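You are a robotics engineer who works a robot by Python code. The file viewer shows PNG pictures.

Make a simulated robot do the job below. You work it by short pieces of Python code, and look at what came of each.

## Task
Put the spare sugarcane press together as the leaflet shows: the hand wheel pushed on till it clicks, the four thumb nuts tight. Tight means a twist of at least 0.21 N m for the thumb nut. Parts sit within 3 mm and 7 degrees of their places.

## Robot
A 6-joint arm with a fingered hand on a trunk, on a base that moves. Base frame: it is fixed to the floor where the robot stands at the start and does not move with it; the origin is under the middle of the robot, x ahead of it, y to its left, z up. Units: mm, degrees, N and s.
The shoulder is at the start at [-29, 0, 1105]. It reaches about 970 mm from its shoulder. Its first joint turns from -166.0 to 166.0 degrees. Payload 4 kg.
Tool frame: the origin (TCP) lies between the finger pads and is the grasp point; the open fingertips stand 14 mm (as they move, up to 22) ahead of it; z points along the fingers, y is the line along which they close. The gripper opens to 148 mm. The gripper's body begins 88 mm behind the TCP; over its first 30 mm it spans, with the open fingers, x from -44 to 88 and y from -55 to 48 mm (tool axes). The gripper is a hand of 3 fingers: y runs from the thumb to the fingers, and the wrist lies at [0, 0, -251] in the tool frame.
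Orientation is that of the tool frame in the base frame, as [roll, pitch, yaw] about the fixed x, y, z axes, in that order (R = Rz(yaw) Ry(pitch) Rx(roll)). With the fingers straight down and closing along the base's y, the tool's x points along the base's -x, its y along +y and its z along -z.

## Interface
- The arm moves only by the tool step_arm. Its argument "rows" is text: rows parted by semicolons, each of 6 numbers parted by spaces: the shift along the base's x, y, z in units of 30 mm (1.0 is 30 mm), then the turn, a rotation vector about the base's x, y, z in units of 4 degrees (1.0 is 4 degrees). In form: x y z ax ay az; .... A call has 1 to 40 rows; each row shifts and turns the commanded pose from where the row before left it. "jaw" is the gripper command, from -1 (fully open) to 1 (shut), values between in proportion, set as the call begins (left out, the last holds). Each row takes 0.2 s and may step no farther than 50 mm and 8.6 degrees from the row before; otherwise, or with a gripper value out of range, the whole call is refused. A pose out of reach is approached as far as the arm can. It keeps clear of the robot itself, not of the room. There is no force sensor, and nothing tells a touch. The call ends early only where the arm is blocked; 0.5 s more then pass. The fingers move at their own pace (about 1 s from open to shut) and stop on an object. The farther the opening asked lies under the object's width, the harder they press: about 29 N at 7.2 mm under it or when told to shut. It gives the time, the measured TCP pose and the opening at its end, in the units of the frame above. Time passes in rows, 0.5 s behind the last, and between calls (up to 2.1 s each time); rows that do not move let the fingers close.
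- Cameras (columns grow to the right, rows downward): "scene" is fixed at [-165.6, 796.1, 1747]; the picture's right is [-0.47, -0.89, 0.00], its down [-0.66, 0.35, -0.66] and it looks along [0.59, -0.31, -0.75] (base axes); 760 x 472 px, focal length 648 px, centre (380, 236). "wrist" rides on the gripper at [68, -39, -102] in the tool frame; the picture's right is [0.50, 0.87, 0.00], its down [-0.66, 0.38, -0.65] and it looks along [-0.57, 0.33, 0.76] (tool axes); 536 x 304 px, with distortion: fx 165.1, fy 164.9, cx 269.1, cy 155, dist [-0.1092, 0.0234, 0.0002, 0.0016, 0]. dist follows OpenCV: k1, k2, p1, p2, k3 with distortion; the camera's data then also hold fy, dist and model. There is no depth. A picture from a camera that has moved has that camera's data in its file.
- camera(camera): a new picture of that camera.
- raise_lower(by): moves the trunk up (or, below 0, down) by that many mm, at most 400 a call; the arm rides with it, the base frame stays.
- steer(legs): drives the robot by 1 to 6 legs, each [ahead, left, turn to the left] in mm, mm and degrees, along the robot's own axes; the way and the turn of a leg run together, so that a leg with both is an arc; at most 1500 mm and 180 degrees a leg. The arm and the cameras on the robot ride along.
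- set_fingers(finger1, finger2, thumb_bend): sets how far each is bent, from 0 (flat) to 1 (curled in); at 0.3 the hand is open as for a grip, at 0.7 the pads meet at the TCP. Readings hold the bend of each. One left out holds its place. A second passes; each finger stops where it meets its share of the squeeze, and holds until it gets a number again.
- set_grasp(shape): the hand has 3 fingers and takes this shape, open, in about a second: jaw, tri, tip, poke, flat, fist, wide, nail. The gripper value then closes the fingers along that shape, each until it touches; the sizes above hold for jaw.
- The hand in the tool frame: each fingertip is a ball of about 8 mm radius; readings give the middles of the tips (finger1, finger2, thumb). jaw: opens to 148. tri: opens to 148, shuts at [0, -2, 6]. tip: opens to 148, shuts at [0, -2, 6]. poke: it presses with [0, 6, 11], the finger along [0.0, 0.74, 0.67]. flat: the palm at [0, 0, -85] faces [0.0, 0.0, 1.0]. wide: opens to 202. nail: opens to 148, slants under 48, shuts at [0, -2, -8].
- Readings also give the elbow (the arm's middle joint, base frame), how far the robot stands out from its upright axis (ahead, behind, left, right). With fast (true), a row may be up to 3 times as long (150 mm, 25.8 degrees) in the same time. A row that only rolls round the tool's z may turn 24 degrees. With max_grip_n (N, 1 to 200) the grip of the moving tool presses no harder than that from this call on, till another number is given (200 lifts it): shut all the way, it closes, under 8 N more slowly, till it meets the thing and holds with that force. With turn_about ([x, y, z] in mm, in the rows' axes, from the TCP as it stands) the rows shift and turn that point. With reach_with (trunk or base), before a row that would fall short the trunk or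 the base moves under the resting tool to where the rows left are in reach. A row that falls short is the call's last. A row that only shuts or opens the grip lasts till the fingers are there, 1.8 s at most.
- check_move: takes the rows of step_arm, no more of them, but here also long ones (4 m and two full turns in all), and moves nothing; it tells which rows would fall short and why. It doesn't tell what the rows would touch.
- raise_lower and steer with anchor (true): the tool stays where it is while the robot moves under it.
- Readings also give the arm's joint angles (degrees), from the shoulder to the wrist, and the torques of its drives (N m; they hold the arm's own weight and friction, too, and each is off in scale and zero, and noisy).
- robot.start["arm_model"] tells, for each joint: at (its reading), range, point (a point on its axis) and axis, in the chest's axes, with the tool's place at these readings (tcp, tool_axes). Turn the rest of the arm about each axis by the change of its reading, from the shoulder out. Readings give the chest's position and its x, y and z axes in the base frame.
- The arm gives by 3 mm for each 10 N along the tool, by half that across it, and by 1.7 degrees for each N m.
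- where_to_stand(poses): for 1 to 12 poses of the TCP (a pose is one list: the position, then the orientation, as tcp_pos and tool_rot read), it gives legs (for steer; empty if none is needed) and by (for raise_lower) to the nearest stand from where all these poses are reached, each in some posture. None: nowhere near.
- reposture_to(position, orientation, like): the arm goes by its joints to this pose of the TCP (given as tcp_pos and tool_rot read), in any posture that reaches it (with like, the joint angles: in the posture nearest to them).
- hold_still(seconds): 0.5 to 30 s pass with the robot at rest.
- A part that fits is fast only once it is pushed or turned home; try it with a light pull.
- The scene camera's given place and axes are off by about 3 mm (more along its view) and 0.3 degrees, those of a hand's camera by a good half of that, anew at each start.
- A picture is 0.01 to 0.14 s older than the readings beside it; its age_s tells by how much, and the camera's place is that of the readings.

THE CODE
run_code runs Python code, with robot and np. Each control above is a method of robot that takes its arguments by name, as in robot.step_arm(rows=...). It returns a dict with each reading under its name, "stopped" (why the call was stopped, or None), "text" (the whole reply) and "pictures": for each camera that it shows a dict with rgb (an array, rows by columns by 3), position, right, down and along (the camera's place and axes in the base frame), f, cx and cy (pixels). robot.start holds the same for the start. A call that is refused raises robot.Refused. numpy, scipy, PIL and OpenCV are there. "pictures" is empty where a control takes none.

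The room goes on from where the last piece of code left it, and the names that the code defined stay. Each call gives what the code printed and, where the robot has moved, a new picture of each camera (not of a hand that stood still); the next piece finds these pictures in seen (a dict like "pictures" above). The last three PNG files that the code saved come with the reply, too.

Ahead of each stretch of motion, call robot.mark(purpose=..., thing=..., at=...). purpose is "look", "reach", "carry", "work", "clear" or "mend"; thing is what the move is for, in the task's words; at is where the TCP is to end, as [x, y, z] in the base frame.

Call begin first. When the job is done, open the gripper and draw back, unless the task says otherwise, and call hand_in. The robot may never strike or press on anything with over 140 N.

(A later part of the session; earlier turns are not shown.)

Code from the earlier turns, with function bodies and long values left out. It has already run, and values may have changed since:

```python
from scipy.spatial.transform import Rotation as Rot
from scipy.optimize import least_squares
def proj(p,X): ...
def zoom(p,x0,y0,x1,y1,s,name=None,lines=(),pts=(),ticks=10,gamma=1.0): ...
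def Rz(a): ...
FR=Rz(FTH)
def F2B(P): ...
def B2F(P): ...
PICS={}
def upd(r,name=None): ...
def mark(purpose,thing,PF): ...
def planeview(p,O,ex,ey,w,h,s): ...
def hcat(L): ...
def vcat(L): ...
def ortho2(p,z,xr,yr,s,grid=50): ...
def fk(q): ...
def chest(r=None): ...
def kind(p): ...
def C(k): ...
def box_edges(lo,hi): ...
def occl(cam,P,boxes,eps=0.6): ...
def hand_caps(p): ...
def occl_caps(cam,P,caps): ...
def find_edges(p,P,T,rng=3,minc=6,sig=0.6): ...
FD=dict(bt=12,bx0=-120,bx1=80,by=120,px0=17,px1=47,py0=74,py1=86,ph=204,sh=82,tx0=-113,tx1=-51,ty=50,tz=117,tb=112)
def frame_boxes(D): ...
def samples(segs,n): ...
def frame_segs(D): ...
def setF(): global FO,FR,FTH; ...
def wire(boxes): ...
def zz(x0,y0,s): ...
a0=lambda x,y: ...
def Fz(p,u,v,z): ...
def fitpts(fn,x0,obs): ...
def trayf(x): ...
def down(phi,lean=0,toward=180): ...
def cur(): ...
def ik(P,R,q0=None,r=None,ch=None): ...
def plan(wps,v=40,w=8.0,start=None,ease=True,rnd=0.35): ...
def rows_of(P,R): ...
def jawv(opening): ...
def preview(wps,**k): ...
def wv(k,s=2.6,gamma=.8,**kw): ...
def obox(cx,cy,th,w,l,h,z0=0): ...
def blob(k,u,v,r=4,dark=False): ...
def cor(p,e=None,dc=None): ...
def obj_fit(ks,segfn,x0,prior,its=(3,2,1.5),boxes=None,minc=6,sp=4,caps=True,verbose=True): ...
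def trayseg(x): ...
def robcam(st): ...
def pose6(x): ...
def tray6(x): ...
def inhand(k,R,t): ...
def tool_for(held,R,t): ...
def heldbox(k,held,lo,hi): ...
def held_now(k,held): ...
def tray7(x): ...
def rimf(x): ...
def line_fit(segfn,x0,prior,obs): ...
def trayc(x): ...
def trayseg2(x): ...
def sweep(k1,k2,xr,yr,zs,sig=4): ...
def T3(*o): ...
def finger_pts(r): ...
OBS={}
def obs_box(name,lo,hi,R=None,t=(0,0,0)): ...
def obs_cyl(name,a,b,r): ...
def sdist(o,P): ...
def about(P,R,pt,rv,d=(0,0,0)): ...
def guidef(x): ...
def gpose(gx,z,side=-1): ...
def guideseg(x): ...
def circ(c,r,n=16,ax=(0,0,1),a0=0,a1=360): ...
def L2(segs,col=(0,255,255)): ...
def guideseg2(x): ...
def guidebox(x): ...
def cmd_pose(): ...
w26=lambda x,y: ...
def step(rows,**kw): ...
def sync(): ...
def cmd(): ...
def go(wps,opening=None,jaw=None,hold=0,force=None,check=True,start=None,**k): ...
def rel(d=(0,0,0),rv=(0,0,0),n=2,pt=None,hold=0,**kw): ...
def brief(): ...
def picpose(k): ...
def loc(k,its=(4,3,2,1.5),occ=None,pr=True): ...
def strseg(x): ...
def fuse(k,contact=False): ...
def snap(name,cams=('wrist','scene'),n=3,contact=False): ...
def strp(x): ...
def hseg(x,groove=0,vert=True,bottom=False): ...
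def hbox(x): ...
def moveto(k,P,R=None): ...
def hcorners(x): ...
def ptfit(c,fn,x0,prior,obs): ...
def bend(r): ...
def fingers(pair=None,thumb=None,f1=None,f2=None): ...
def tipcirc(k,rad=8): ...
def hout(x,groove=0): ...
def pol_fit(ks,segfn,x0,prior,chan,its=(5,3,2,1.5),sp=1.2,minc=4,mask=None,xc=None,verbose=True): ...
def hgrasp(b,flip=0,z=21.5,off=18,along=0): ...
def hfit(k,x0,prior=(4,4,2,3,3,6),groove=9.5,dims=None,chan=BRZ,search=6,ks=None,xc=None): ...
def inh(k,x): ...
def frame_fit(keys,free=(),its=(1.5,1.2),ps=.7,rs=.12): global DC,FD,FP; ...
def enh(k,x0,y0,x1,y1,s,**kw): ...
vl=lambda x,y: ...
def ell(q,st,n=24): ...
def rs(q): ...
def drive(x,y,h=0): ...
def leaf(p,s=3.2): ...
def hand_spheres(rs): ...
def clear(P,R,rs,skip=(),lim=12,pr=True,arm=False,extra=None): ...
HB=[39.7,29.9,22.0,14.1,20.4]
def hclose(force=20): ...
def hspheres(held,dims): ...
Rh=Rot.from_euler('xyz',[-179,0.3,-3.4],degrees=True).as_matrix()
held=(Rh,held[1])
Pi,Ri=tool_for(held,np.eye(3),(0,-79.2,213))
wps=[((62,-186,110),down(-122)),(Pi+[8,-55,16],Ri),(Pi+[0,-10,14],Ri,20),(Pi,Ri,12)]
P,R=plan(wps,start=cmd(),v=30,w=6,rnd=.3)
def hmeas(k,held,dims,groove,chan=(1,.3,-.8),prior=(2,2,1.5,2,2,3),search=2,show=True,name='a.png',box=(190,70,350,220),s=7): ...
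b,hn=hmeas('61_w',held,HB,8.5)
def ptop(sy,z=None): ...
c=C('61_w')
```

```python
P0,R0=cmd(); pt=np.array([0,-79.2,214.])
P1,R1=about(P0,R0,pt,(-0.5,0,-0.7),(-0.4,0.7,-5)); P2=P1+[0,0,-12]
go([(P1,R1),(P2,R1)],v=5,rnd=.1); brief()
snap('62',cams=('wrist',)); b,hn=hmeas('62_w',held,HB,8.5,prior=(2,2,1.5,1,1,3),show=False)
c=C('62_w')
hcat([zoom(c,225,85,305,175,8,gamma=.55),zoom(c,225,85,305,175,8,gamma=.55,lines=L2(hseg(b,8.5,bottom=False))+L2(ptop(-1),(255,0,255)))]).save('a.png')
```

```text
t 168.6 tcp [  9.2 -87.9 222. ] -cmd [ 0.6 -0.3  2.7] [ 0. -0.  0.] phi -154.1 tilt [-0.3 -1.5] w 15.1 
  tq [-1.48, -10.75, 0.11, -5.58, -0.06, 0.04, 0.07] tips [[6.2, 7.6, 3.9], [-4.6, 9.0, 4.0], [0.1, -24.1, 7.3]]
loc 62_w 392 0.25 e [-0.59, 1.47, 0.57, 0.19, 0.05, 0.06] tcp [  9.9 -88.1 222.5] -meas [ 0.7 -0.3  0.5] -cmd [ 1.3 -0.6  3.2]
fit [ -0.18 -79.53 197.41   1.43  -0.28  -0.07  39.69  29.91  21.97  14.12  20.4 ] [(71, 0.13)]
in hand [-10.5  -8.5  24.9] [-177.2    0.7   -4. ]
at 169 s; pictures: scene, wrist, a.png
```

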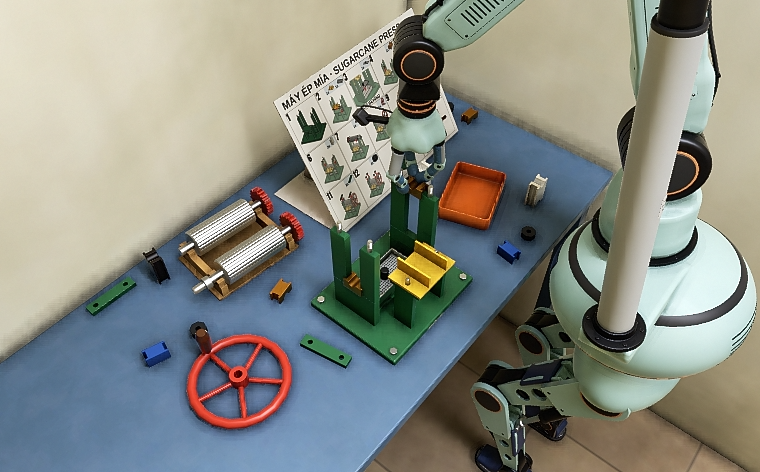

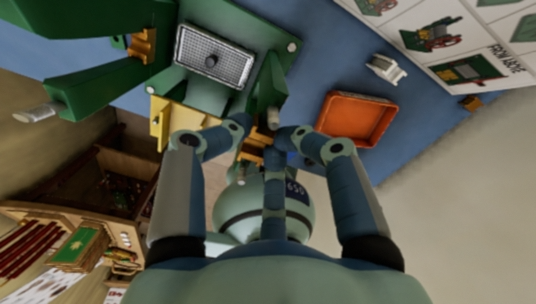

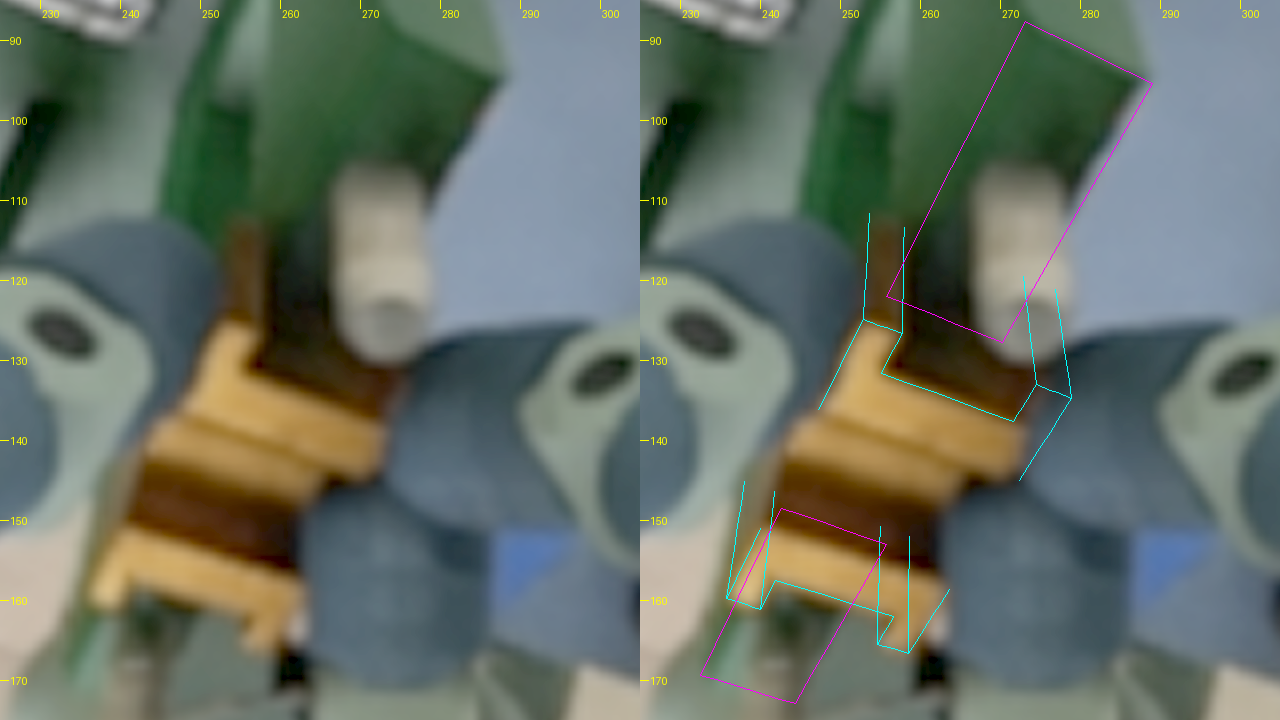

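```python
P0,R0=cmd()
clear([np.array([9.5,-88,160])],[R0],(9,9,24),lim=15); clear([np.array([9.5,-88,160])],[R0],(24,24,30),lim=15)
go([(P0+[-0.3,0.3,-25],R0)],v=9); brief()
P0,R0=cmd(); go([(P0+[0,0,-36],R0)],v=12); brief()
snap('63',cams=('wrist',)); b,hn=hmeas('63_w',held,HB,8.5,prior=(2,2,1.5,1,1,3),show=False)
```

```text
clear: [('postRB', -2.3, 'f1m', 0), ('postRF', 2.4, 'f2m', 0), ('studRF', 9.9, 'f2p', 0), ('studRB', 11.9, 'f1p', 0)]
clear: [('postRF', 3.2, 'f2m', 0), ('postRB', 6.1, 'f1m', 0), ('studRF', 11.2, 'f2p', 0), ('studRB', 14.2, 'palm', 0)]
t 169.9 tcp [  8.9 -86.7 195.6] -cmd [0.6 0.6 1.3] [ 0. -0.  0.] phi -154.1 tilt [-0.3 -1.5] w 15.1 
  tq [-0.87, -10.7, 0.12, -3.43, -0.04, 0.76, 0.03] tips [[6.2, 7.6, 3.9], [-4.6, 9.0, 4.0], [0.1, -24.1, 7.3]]
t 171.2 tcp [  9.9 -88.  160. ] -cmd [ 1.6 -0.7  1.7] [ 0.1 -0.1 -0.1] phi -154.2 tilt [-0.2 -1.4] w 15.1 
  tq [-0.65, -10.98, 0.17, -1.39, -0.02, 1.34, 0.0] tips [[6.1, 7.0, 4.0], [-4.9, 7.4, 4.1], [0.1, -24.1, 7.3]]
loc 63_w 372 0.24 e [0.01, 0.12, 0.17, 0.11, 0.18, 0.02] tcp [  8.8 -88.3 160.5] -meas [-1.1 -0.3  0.5] -cmd [ 0.4 -1.   2.2]
fit [ -0.45 -79.64 136.56   0.14   0.01   0.02  39.7   29.9   21.98  14.12  20.4 ] [(39, 0.15)]
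in hand [-9.7 -8.5 23.8] [-178.6    0.3   -4.3]
at 171 s; pictures: scene, wrist
```

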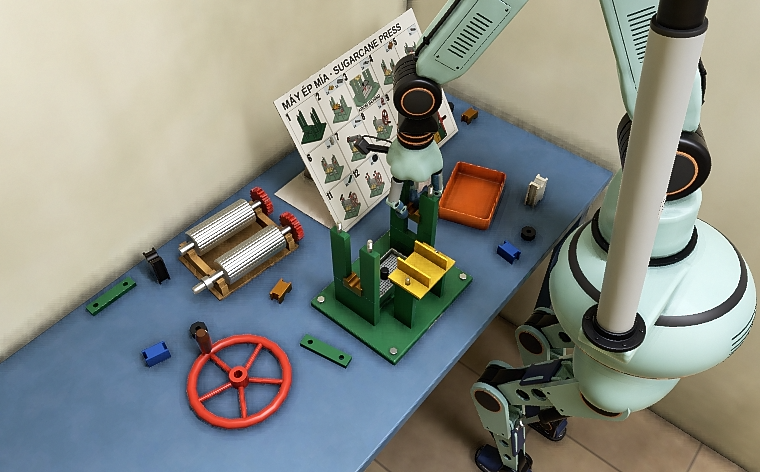

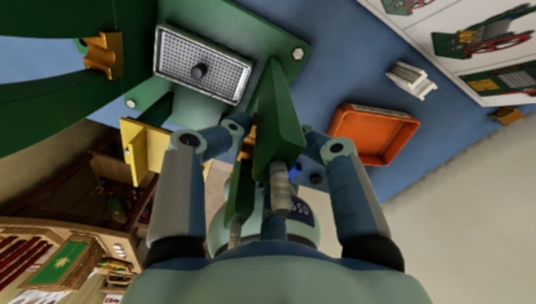

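```python
mark('clear','lower bearing block',(9,-88,262))
step(['0 0 0 0 0 0'],jaw=jawv(46)); brief()
snap('64'); loc('64_w')
P0,R0=cmd(); go([(P0+[0,0,104],R0)],v=30,rnd=.1); brief()
snap('65'); loc('65_w')
bR=np.r_[0,-79.2,82,0,0,0,HB]; bL=np.r_[0,79.2,82,0,0,0,HB]
LL=L2(hseg(bR,8.2))+L2(hseg(bL,8.2))
zoom(C('65_s'),320,160,470,330,6,'a.png',gamma=.7,lines=LL)
zoom(C('65_w'),120,0,320,140,6,'b.png',gamma=.7,lines=LL)
```

```text
t 172.6 tcp [  7.3 -89.6 158.7] -cmd [-1.  -2.3  0.4] [ 0.1 -0.   0. ] phi -154.1 tilt [-0.3 -1.4] w 46.3 
  tq [-1.38, -11.84, 0.2, -4.77, 0.09, -0.02, 0.04] tips [[26.2, 15.8, 6.4], [-26.4, 15.2, 6.3], [-0.2, -32.4, 5.8]]
loc 64_w 380 0.27 e [0.06, -0.55, 0.69, 0.04, 0.1, -0.01] tcp [  7.  -89.7 159.9] -meas [-0.2 -0.1  1.2] -cmd [-1.3 -2.4  1.6]
t 174.1 tcp [ 10.  -86.4 263.6] -cmd [1.7 0.9 1.3] [ 0.2 -0.1  0. ] phi -154.1 tilt [-0.2 -1.3] w 45.9 
  tq [-1.31, -9.22, 0.31, -6.49, 0.15, 0.11, 0.01] tips [[26.2, 15.8, 6.4], [-27.0, 14.9, 6.5], [0.2, -30.6, 6.3]]
loc 65_w 472 0.31 e [-0.56, 0.07, 1.16, 0.02, 0.11, 0.05] tcp [  9.8 -86.4 262.9] -meas [-0.2 -0.  -0.7] -cmd [1.5 0.9 0.6]
at 174 s; pictures: scene, wrist, a.png, b.png
```

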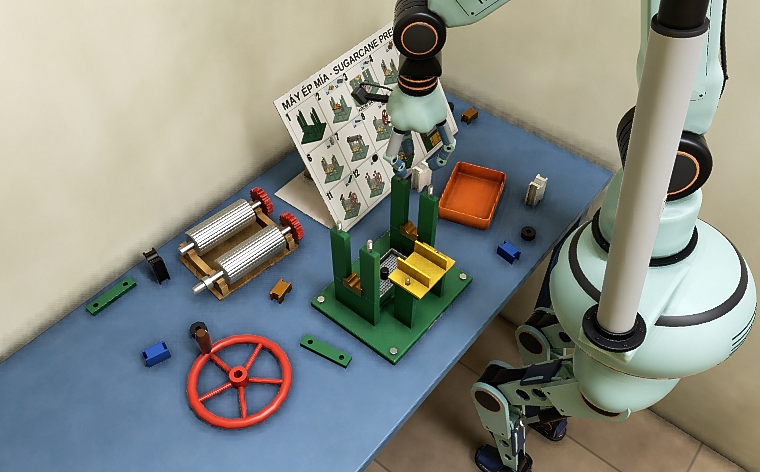

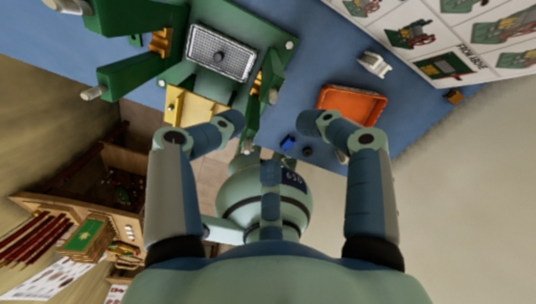

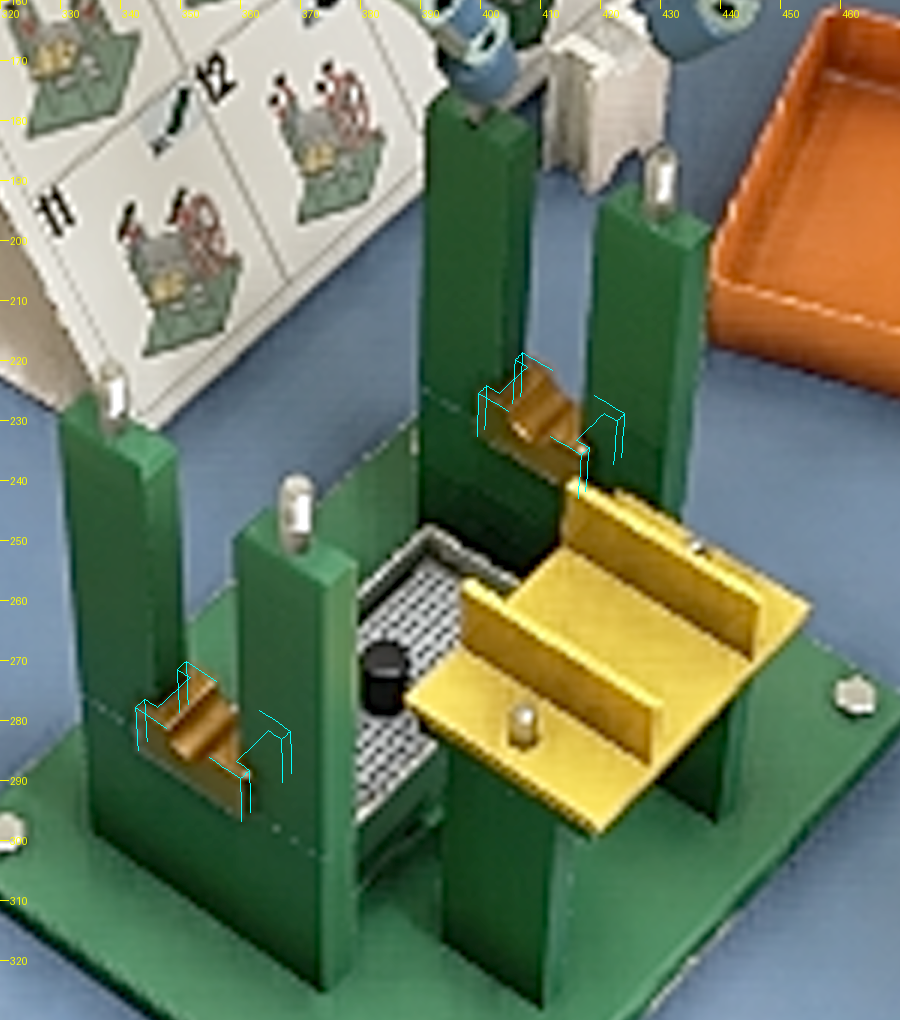

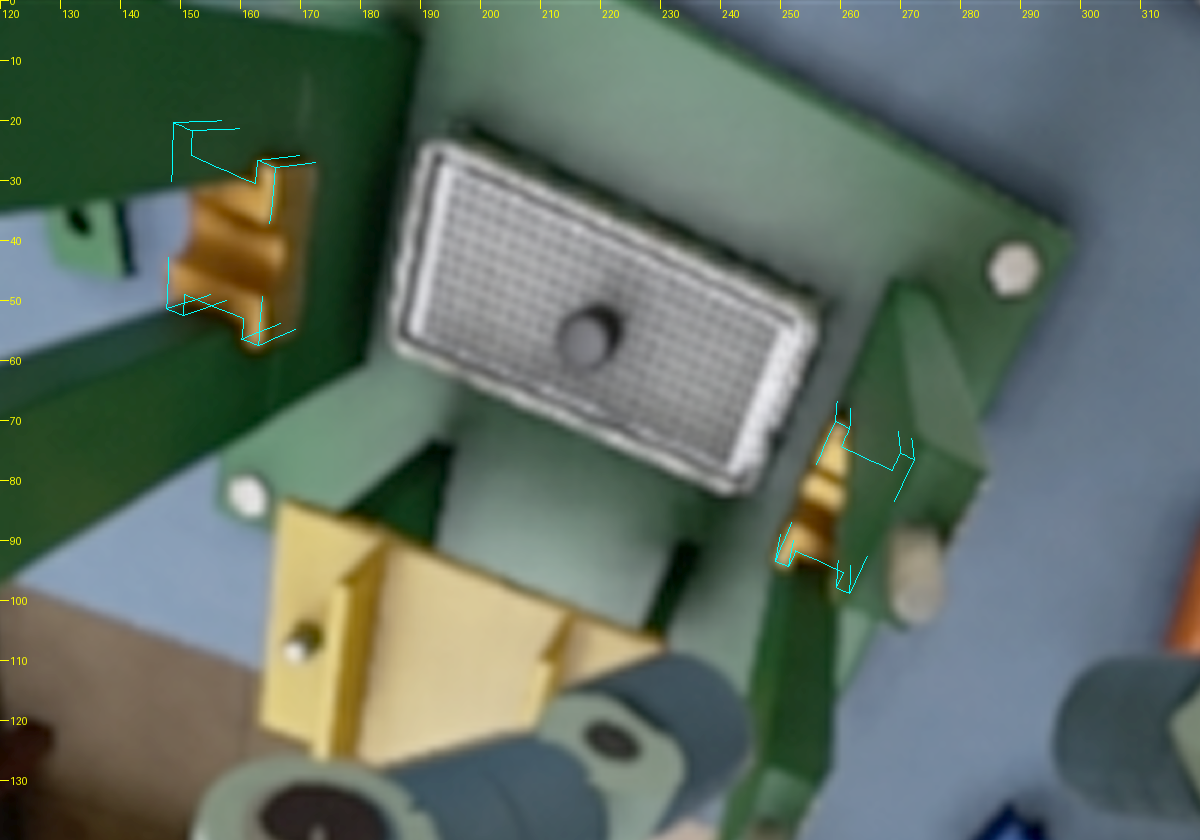

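```python
obs_box('lowR',(-20,-90.2,82),(20,-68.2,102.4))
zoom(C('65_s'),165,175,315,310,8,'a.png',gamma=.8)
# which wrist pictures see the cradle well
for k in PICS:
    if k.endswith('_w'):
        c=C(k); X=F2B(np.array([[280,115,45.]])); d=X[0]-c['position']
        if d@c['along']>50:
            uv=proj(c,X)[0]
            if 10<uv[0]<526 and 0<uv[1]<240: print(k,uv,round(float(np.linalg.norm(d))),B2F(c['position']))
```

```text
0_w [365.4 203.1] 934 [-334.1 -444.1  472.1]
1_w [272.1 172. ] 625 [-105.1 -129.8  472. ]
2_w [244.1 127.3] 506 [ 16.7  48.4 472. ]
3_w [229.5 100. ] 378 [250.3 274.2 387. ]
4_w [112.1 171.8] 313 [210.  383.1 191.1]
5_w [ 74.7 216. ] 285 [206.  378.8 123. ]
6_w [199.8 162.9] 383 [167.1 376.1 301.3]
39_w [379.6 204.3] 270 [ 53.4  27.1 161.5]
40_w [394.5 232.6] 260 [ 48.8  25.5 124.2]
41_w [394.2 233. ] 260 [ 49.   25.7 123.4]
42_w [386.6 220.8] 266 [ 48.   26.8 139.5]
43_w [219.5 176.3] 446 [-49.7  36.4 334.5]
44_w [215.  178.5] 444 [-49.8  31.9 330.9]
45_w [215.1 181.1] 439 [-50.5  31.3 322.1]
46_w [210.6 201.9] 404 [-50.8  31.5 261.4]
47_w [294.4 170.9] 483 [ -2.2 -99.2 373.2]
at 174 s; pictures: a.png
```

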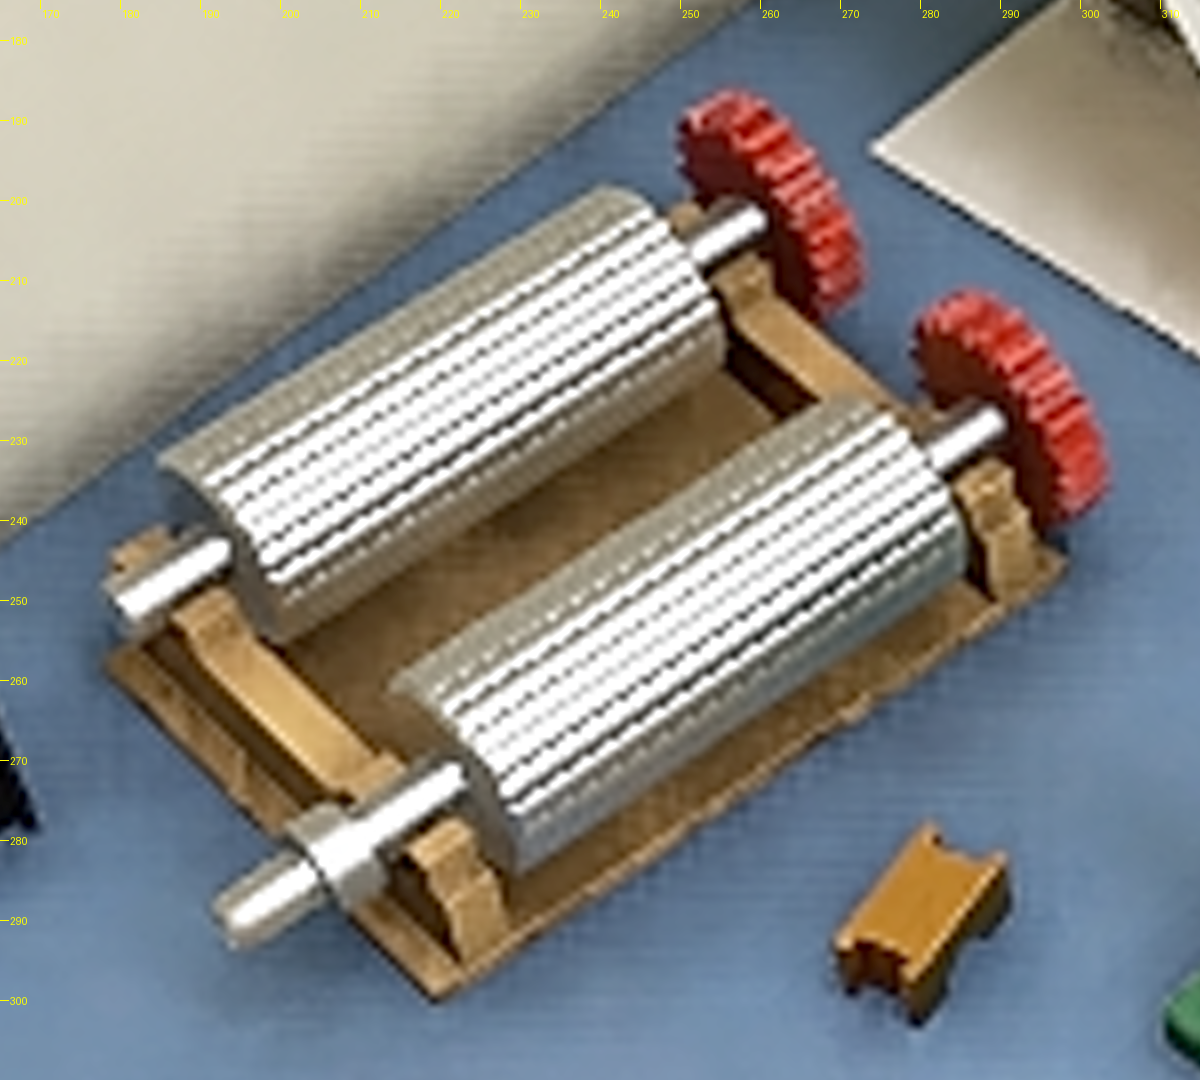

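```python
def cyl_segs(a,b,r,cpos,n=20,sil=True):
    a=np.array(a,float); b=np.array(b,float); d=(b-a)/np.linalg.norm(b-a); S=list(circ(a,r,n,ax=d))+list(circ(b,r,n,ax=d))
    if sil:
        v=cpos-a; v=v-(v@d)*d; D=np.linalg.norm(v); v/=D; w=np.cross(d,v); ca=r/D; sa=np.sqrt(1-ca*ca)
        for s in(1,-1): o=r*(ca*v+s*sa*w); S.append((a+o,b+o))
    return S
vcat([hcat([zoom(C('3_w'),160,40,300,160,5,gamma=.8),zoom(C('2_w'),190,80,300,175,6.3,gamma=.8)]),hcat([zoom(C('47_w'),240,125,350,220,6.3,gamma=.8),zoom(C('6_w'),130,100,270,220,5,gamma=.8)])]).save('a.png')
```

```text
at 174 s; pictures: a.png
```

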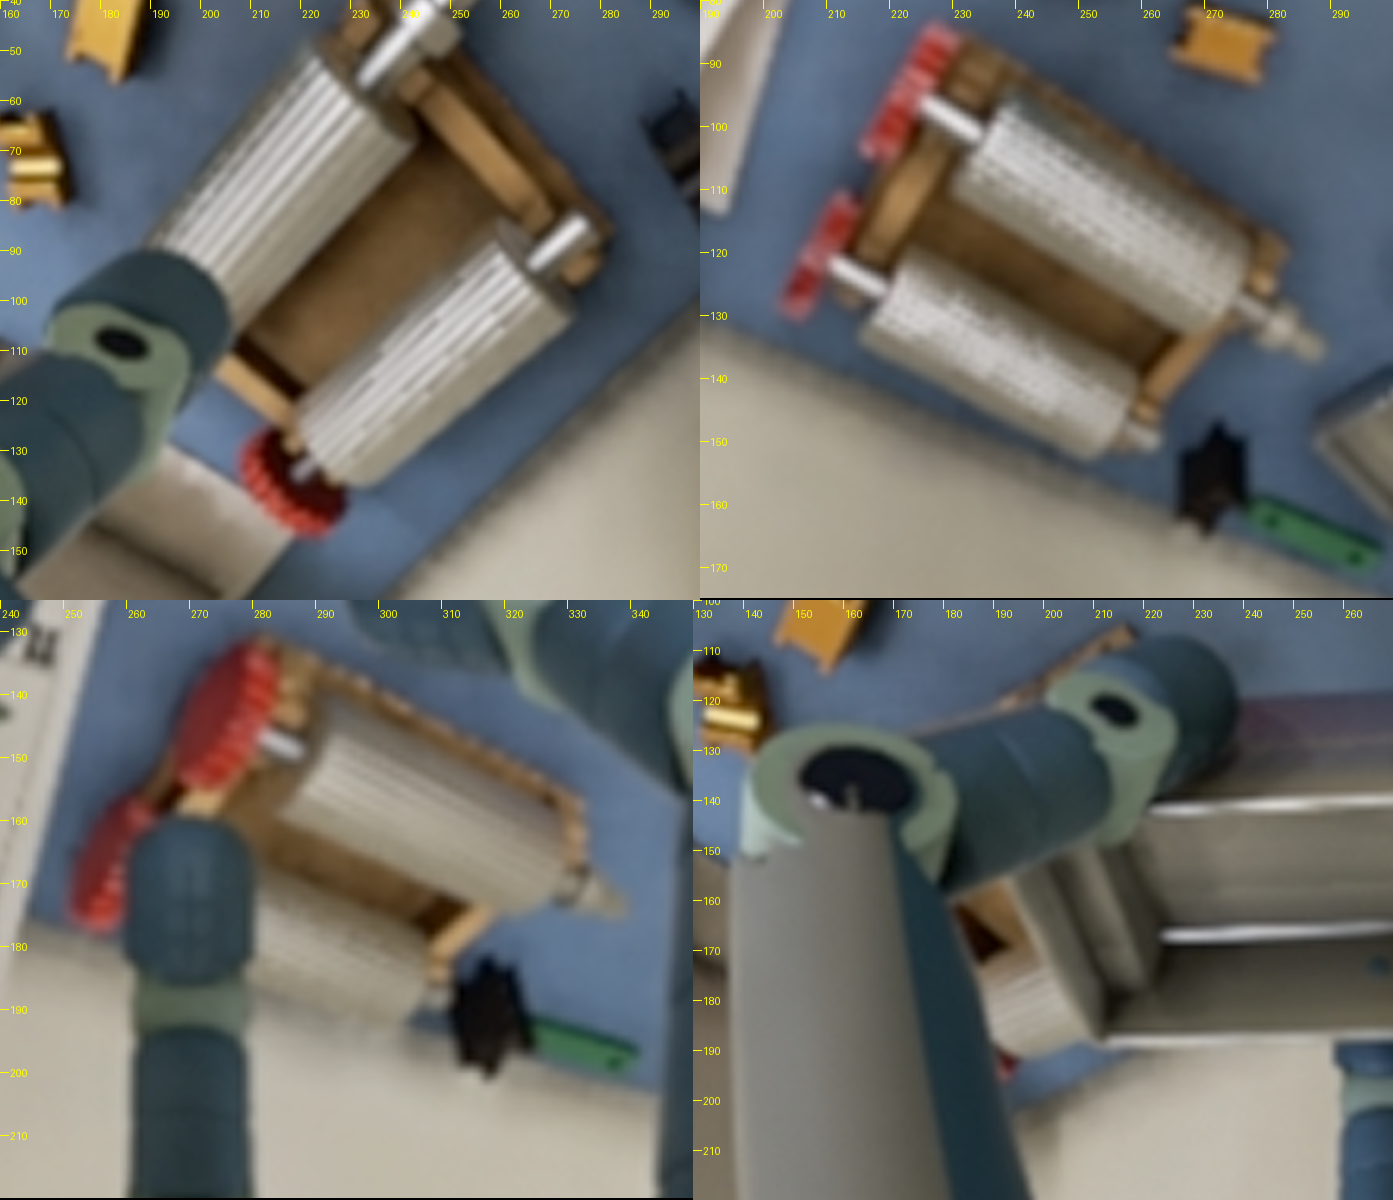

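```python
S='65_s'
print(T3((S,180,252),('3_w',275.5,84.5),('2_w',262.5,150)))
print(T3((S,259,203.5),('3_w',219.5,135),('2_w',210,121.5)))
print(T3((S,194,290.5),('2_w',288,136),('47_w',338.5,174)))
print(T3((S,289,229),('2_w',224.5,96)))
RD=dict(Rb=30,Lb=65,rs=8,Gi=96,Go=108,Rg=37,Se=96,C0=102,C1=114,Rc=14,E=150)
def rpose(x):
    """centre, yaw of the gear's direction, pitch (gear end up)"""
    y,p=np.radians(x[3:5]); return np.array(x[:3],float),np.array([np.cos(y)*np.cos(p),np.sin(y)*np.cos(p),np.sin(p)])
def rcyls(x,D,upper):
    c,d=rpose(x); L=[(c-D['Lb']*d,c+D['Lb']*d,D['Rb']),(c+D['Lb']*d,c+D['Gi']*d,D['rs']),(c+D['Gi']*d,c+D['Go']*d,D['Rg'])]
    if upper: L+=[(c-D['Lb']*d,c-D['C0']*d,D['rs']),(c-D['C0']*d,c-D['C1']*d,D['Rc']),(c-D['C1']*d,c-D['E']*d,D['rs'])]
    else: L+=[(c-D['Lb']*d,c-D['Se']*d,D['rs'])]
    return L
def cyl_segs(a,b,r,cpos,n=20,ends=True):
    d=(b-a)/np.linalg.norm(b-a); S_=[]
    if ends:
        for e in(a,b):
            Q=circ(e,r,n,ax=d); S_+=[(Q[i],Q[i+1]) for i in range(n)]
    v=cpos-a; v=v-(v@d)*d; D=np.linalg.norm(v); v/=D; w=np.cross(d,v); ca=r/D; sa=np.sqrt(1-ca*ca)
    for s in(1,-1): o=r*(ca*v+s*sa*w); S_.append((a+o,b+o))
    return S_
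def rlines(k,x,upper,D=None,col=(0,255,255)):
    cp=B2F(C(k)['position']); return L2([s for a,b,r in rcyls(x,D or RD,upper) for s in cyl_segs(a,b,r,cp)],col)
```

```text
(array([332.4, 206.5,  41.2]), array([ 0.6, -0.8,  0.8, -0.7, -0. , -0.2]))
(array([314.4,  18.4,  38.2]), array([ 0.7, -1.3,  0.7, -0.2,  0.7, -0.3]))
(array([242.2, 249.9,  39.9]), array([-0.3, -0.3,  0.2, -0.2, -0.1,  0. ]))
(array([224.1,  26.9,  28.5]), array([-0.3, -0.1,  0. , -0.3]))
at 174 s; pictures: none, as the robot has not moved
```

```python
xl=np.array([323.5,112,40,-95.3,0]); xu=np.array([229,120.5,40,-95.3,0])
RD=dict(Rb=29,Lb=64,rs=8,Gi=95,Go=106,Rg=36,Se=95,C0=92,C1=103,Rc=13,E=131)
def rshow(xl,xu,name='a.png'):
    f=lambda k: rlines(k,xl,False)+rlines(k,xu,True)
    zoom(C(S),165,175,315,310,8,name,gamma=.8,lines=f(S))
    hcat([zoom(C('3_w'),180,10,300,160,6,gamma=.8,lines=f('3_w')),zoom(C('2_w'),195,70,295,170,9,gamma=.8,lines=f('2_w'))]).save('b.png')
rshow(xl,xu)
```

```text
at 174 s; pictures: a.png, b.png
```

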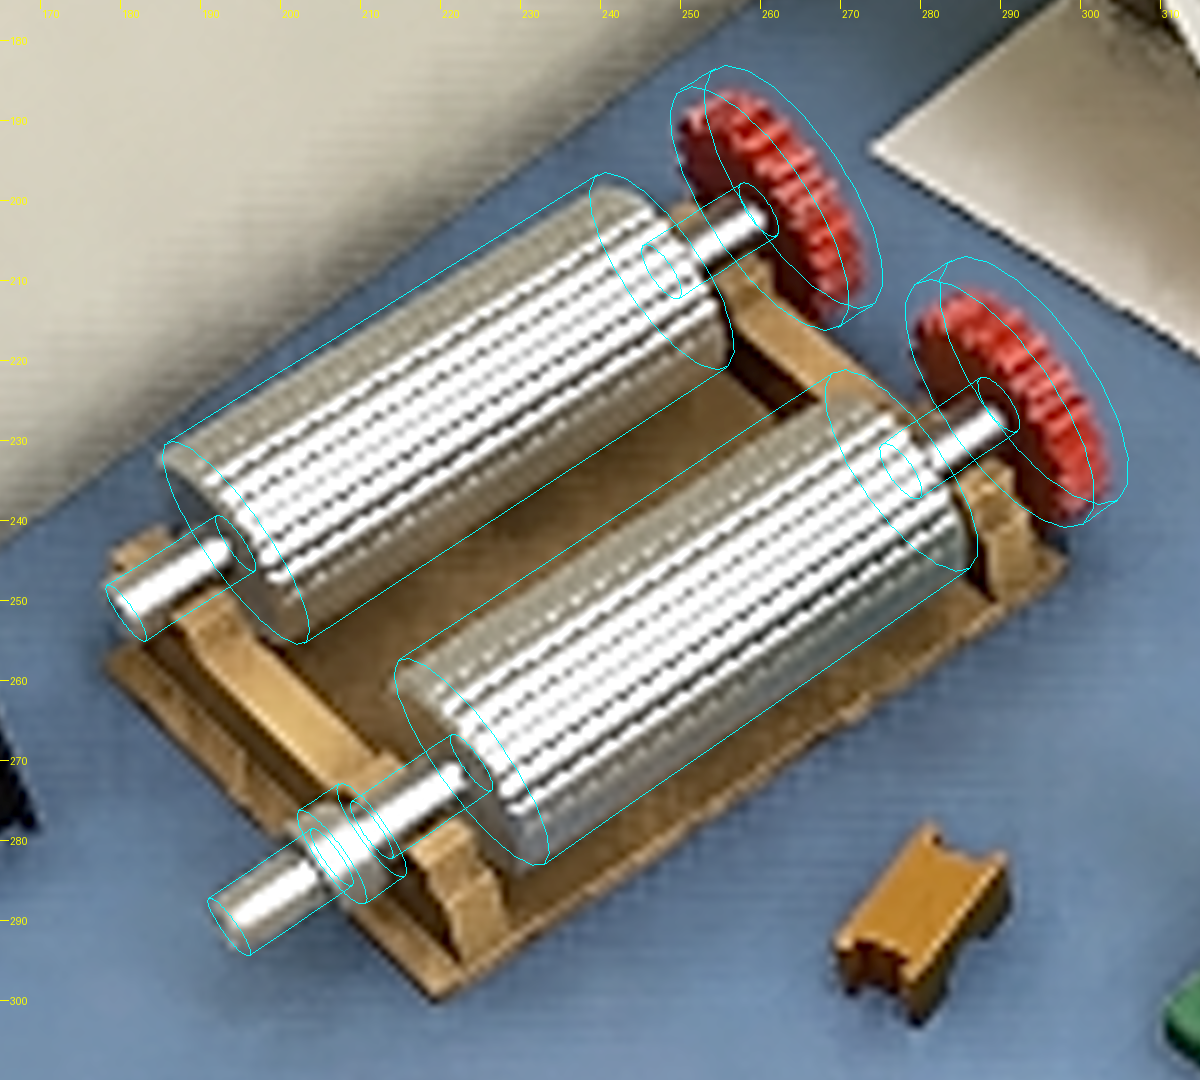

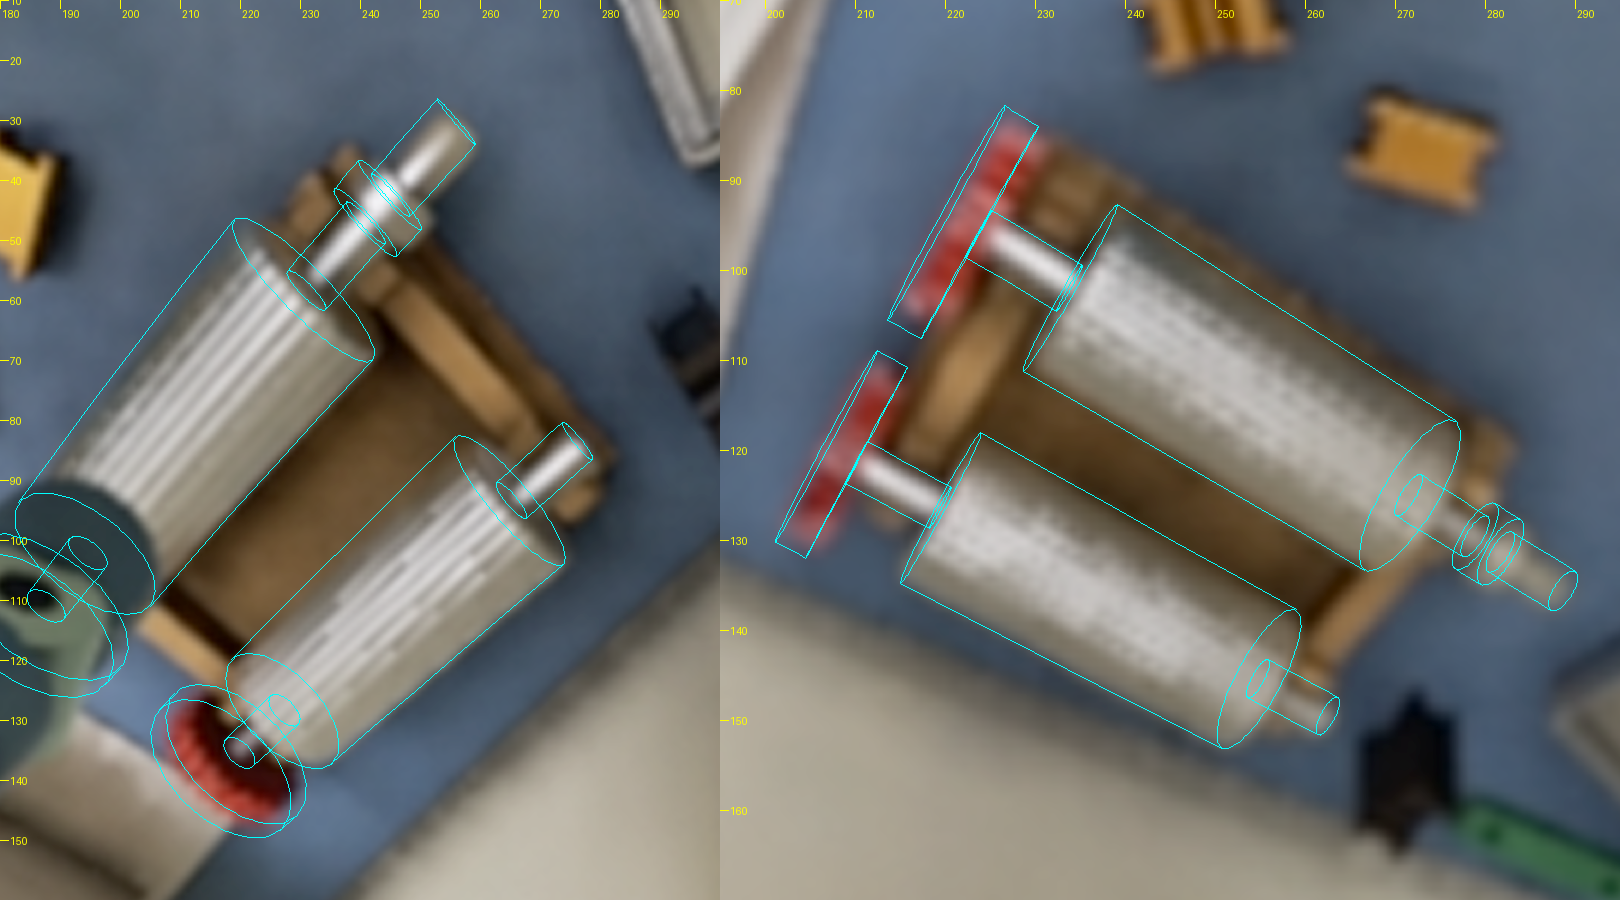

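```python
def cyl_occ(cp,P,cyls,eps=.8):
    o=np.zeros(len(P),bool); V=cp-P; Ln=np.linalg.norm(V,axis=1,keepdims=True); V=V/Ln
    ts=np.r_[np.arange(1.5,60,1.5),np.arange(60,260,4.)]; X=P[:,None]+V[:,None]*ts[None,:,None]; val=ts[None]<Ln
    for a,b,r in cyls:
        L=np.linalg.norm(b-a); d=(b-a)/L; s=(X-a)@d; rr=np.linalg.norm(X-a-s[...,None]*d,axis=2); o|=((s>eps*.4)&(s<L-eps*.4)&(rr<r-eps)&val).any(1)
    return o
def cyl_fit(ks,cylfn,x0,prior,its=(3,2,1.5),sp=2.5,hand=True,boxes=None,use=None,verbose=True):
    x=np.array(x0,float); cams=[C(k) for k in ks]; cps=[B2F(c['position']) for c in cams]
    def segs(x,cp): return [s for i,(a,b,r) in enumerate(cylfn(x)) if use is None or i in use for s in cyl_segs(a,b,r,cp)]
    Ns=[[max(1,int(np.linalg.norm(s[1]-s[0])/sp)) for s in segs(x,cp)] for cp in cps]
    for rng in its:
        M=[]
        for k,c,cp,N in zip(ks,cams,cps,Ns):
            Pf,T=samples(segs(x,cp),N); P=F2B(Pf); uv,n,ok,b=find_edges(c,P,T@FR.T,rng); ok&=~cyl_occ(cp,Pf,cylfn(x))
            if k.endswith('_w') and hand: ok&=~occl_caps(c['position'],P,hand_caps(c))
            if boxes is not None: ok&=~occl(cp,Pf,boxes)
            M.append((uv[ok],n[ok],ok,np.minimum(b[ok]/20,1)))
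        def res(xx): return [((proj(c,F2B(samples(segs(xx,cp),N)[0][m[2]]))-m[0])*m[1]).sum(1) for c,cp,N,m in zip(cams,cps,Ns,M)]
        def f(xx):
            o=np.concatenate([r*m[3] for r,m in zip(res(xx),M)])/(.35*max(1,rng/2)); return np.r_[np.sign(o)*np.sqrt(np.log1p(o*o))*.6,(xx-x0)/prior]
        x=least_squares(f,x,x_scale='jac',max_nfev=15).x
    if verbose:
        with np.printoptions(precision=2): print('fit',x,[(len(r),round(float(np.median(np.abs(r))),2)) for r in res(x)])
    return x
KEYS=list(RD)
def both(x):
    D=dict(zip(KEYS,x[6:])); return rcyls(np.r_[x[0:2],x[4],x[5],0],D,False)+rcyls(np.r_[x[2:4],x[4],x[5],0],D,True)
x0=np.r_[323.5,112,229,121.5,38,-95.3,27,63,7.5,95,105,31.5,95,93,103,13,131]
x=cyl_fit([S,'2_w','3_w','47_w'],both,x0,np.r_[[3]*5,1,[2]*11],its=(2.5,1.5,1.2))
RD=dict(zip(KEYS,x[6:].round(1))); print(RD); xl=np.r_[x[0:2],x[4],x[5],0]; xu=np.r_[x[2:4],x[4],x[5],0]
rshow(xl,xu)
```

```text
fit [326.22 112.87 230.02 123.21  37.19 -96.15  27.12  64.86   3.29  93.47 106.7   29.38  93.37  93.44 102.94  12.1  129.35] [(811, 0.16), (802, 0.29), (554, 0.32), (411, 0.26)]
{'Rb': np.float64(27.1), 'Lb': np.float64(64.9), 'rs': np.float64(3.3), 'Gi': np.float64(93.5), 'Go': np.float64(106.7), 'Rg': np.float64(29.4), 'Se': np.float64(93.4), 'C0': np.float64(93.4), 'C1': np.float64(102.9), 'Rc': np.float64(12.1), 'E': np.float64(129.3)}
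at 174 s; pictures: a.png, b.png
```

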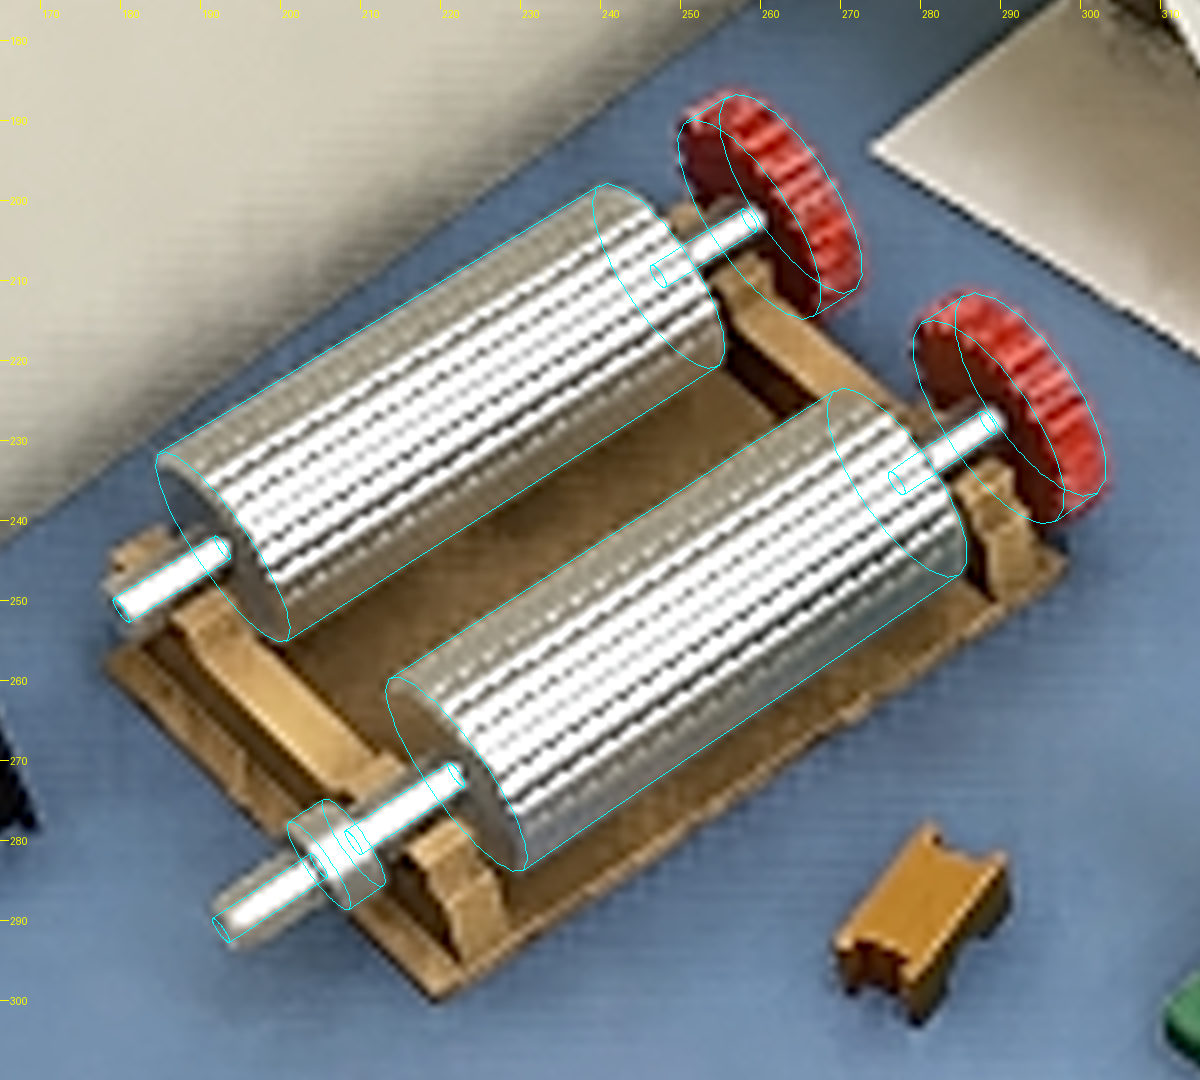

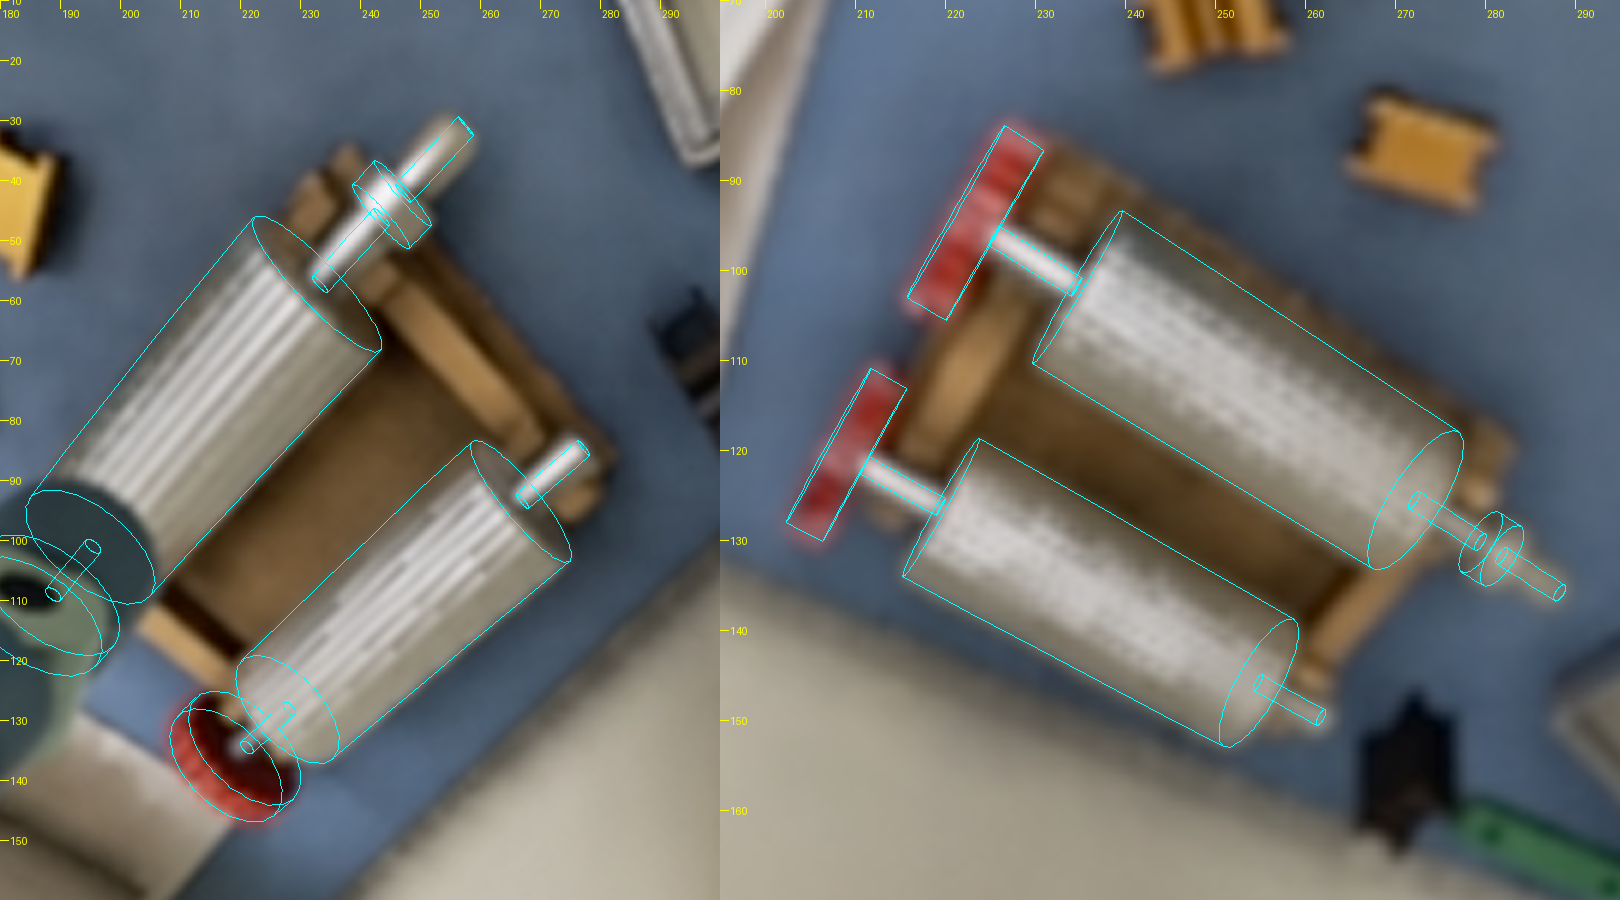

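```python
RD.update(rs=7.8,Rg=30.5,Lb=65,Rb=27.1,Gi=93.5,Go=106.5)
for k in('rollU','gearU'): OBS.pop(k,None)
def obs_roller(name,x,upper):
    for k in [k for k in OBS if k.startswith(name)]: OBS.pop(k)
    if x is not None:
        for i,(a,b,r) in enumerate(rcyls(x,RD,upper)): obs_cyl(name+str(i),a,b,r)
obs_roller('rU',xu,True); obs_roller('rL',xl,False); print(OBS['cradle'],OBS['guide'],OBS['gwL'])
obs_cyl('blacksp',(340,250,0),(340,250,58),24)
def rgrasp(x,lean=0,deep=4,off=11,flip=0,shift=0):
    c,d=rpose(x); yd=x[3]+90+180*flip; R=down(yd-60,lean,yd); return c+off*R[:,1]-(8.5-deep)*R[:,2]+shift*d,R
Pg,Rg=rgrasp(xl,-5); print(Pg); clear([Pg],[Rg],(52,52,52),lim=25,arm=False)
held=(Rg.T@Rz(xl[3]),Rg.T@(xl[:3]-Pg))
xt=np.array([0,0,102,90,0.])
for lean in(25,35,40):
    Pp,Rp=rgrasp(xt,-lean); print(lean,Pp,Rp[:,2]); clear([Pp],[Rp],(41,41,41),lim=20); clear([Pp],[Rp],(49,49,49),lim=20)
```

```text
('box', array([ -80., -100.,    0.]), array([ 80., 100.,  45.]), array([[ 1. ,  0.1,  0. ],
       [-0.1,  1. , -0. ],
       [-0. ,  0. ,  1. ]]), array([288., 115.,   0.])) ('box', array([-116.5,  -51. ,  118. ]), array([-46.,  51., 122.]), array([[1., 0., 0.],
       [0., 1., 0.],
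       [0., 0., 1.]]), array([0., 0., 0.])) ('box', array([-116.5,   22.5,  118. ]), array([-46. ,  26.5, 150. ]), array([[1., 0., 0.],
       [0., 1., 0.],
       [0., 0., 1.]]), array([0., 0., 0.]))
[336.7 111.7  42.6]
clear: [('cradle', -25.6, 'thd', 0), ('rL0', 1.1, 'f2d', 0), ('rU0', 16.2, 'thm', 0), ('table', 19.4, 'thd', 0)]
25 [ -8.1   0.  110.7] [-0.4  0.  -0.9]
clear: [('guide', 5.7, 'f1d', 0), ('gwR', 9.3, 'f1d', 0), ('shelf', 9.3, 'f1d', 0), ('gwL', 9.3, 'f2d', 0), ('postRF', 10.2, 'f1p', 0), ('postLF', 10.2, 'f2p', 0), ('postRB', 14.4, 'cam', 0), ('legR', 18.6, 'f1d', 0), ('legL', 18.6, 'f2d', 0)]
clear: [('guide', 1.7, 'f1d', 0), ('shelf', 5.7, 'f1d', 0), ('postRF', 6.2, 'f1p', 0), ('postLF', 6.2, 'f2p', 0), ('gwR', 11.6, 'f1d', 0), ('gwL', 11.6, 'f2d', 0), ('postRB', 14.4, 'cam', 0), ('legR', 15.1, 'f1d', 0), ('legL', 15.1, 'f2d', 0)]
35 [ -6.4   0.  112. ] [-0.6  0.  -0.8]
clear: [('guide', 6.9, 'f1d', 0), ('gwR', 10.2, 'f1d', 0), ('gwL', 10.2, 'f2d', 0), ('shelf', 11.5, 'f1d', 0), ('postRF', 11.7, 'f1p', 0), ('postLF', 11.7, 'f2p', 0), ('knob', 16.5, 'thd', 0), ('postRB', 18.0, 'f1p', 0), ('postLB', 18.0, 'f2p', 0)]
clear: [('guide', 3.6, 'f1d', 0), ('postRF', 7.8, 'f1p', 0), ('postLF', 7.8, 'f2p', 0), ('shelf', 8.3, 'f1d', 0), ('gwR', 12.6, 'f1d', 0), ('gwL', 12.6, 'f2d', 0), ('postRB', 15.8, 'f1p', 0), ('postLB', 15.8, 'f2p', 0), ('knob', 18.5, 'thd', 0), ('legR', 18.7, 'f1d', 0), ('legL', 18.7, 'f2d', 0)]
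40 [ -5.5   0.  112.5] [-0.6  0.  -0.8]
clear: [('guide', 8.3, 'f1d', 0), ('gwR', 11.5, 'f1d', 0), ('gwL', 11.5, 'f2d', 0), ('shelf', 13.1, 'f1d', 0), ('knob', 13.7, 'thd', 0), ('postRF', 14.1, 'f1p', 0), ('postLF', 14.1, 'f2p', 0), ('postRB', 15.6, 'f1p', 0), ('postLB', 15.6, 'f2p', 0)]
clear: [('guide', 5.3, 'f1d', 0), ('shelf', 10.5, 'f1d', 0), ('postRF', 10.6, 'f1p', 0), ('postLF', 10.6, 'f2p', 0), ('postRB', 12.9, 'f1p', 0), ('postLB', 12.9, 'f2p', 0), ('gwR', 13.7, 'f1d', 0), ('gwL', 13.7, 'f2d', 0), ('knob', 15.0, 'thd', 0), ('tray', 19.9, 'thd', 0)]
at 174 s; pictures: none, as the robot has not moved
```

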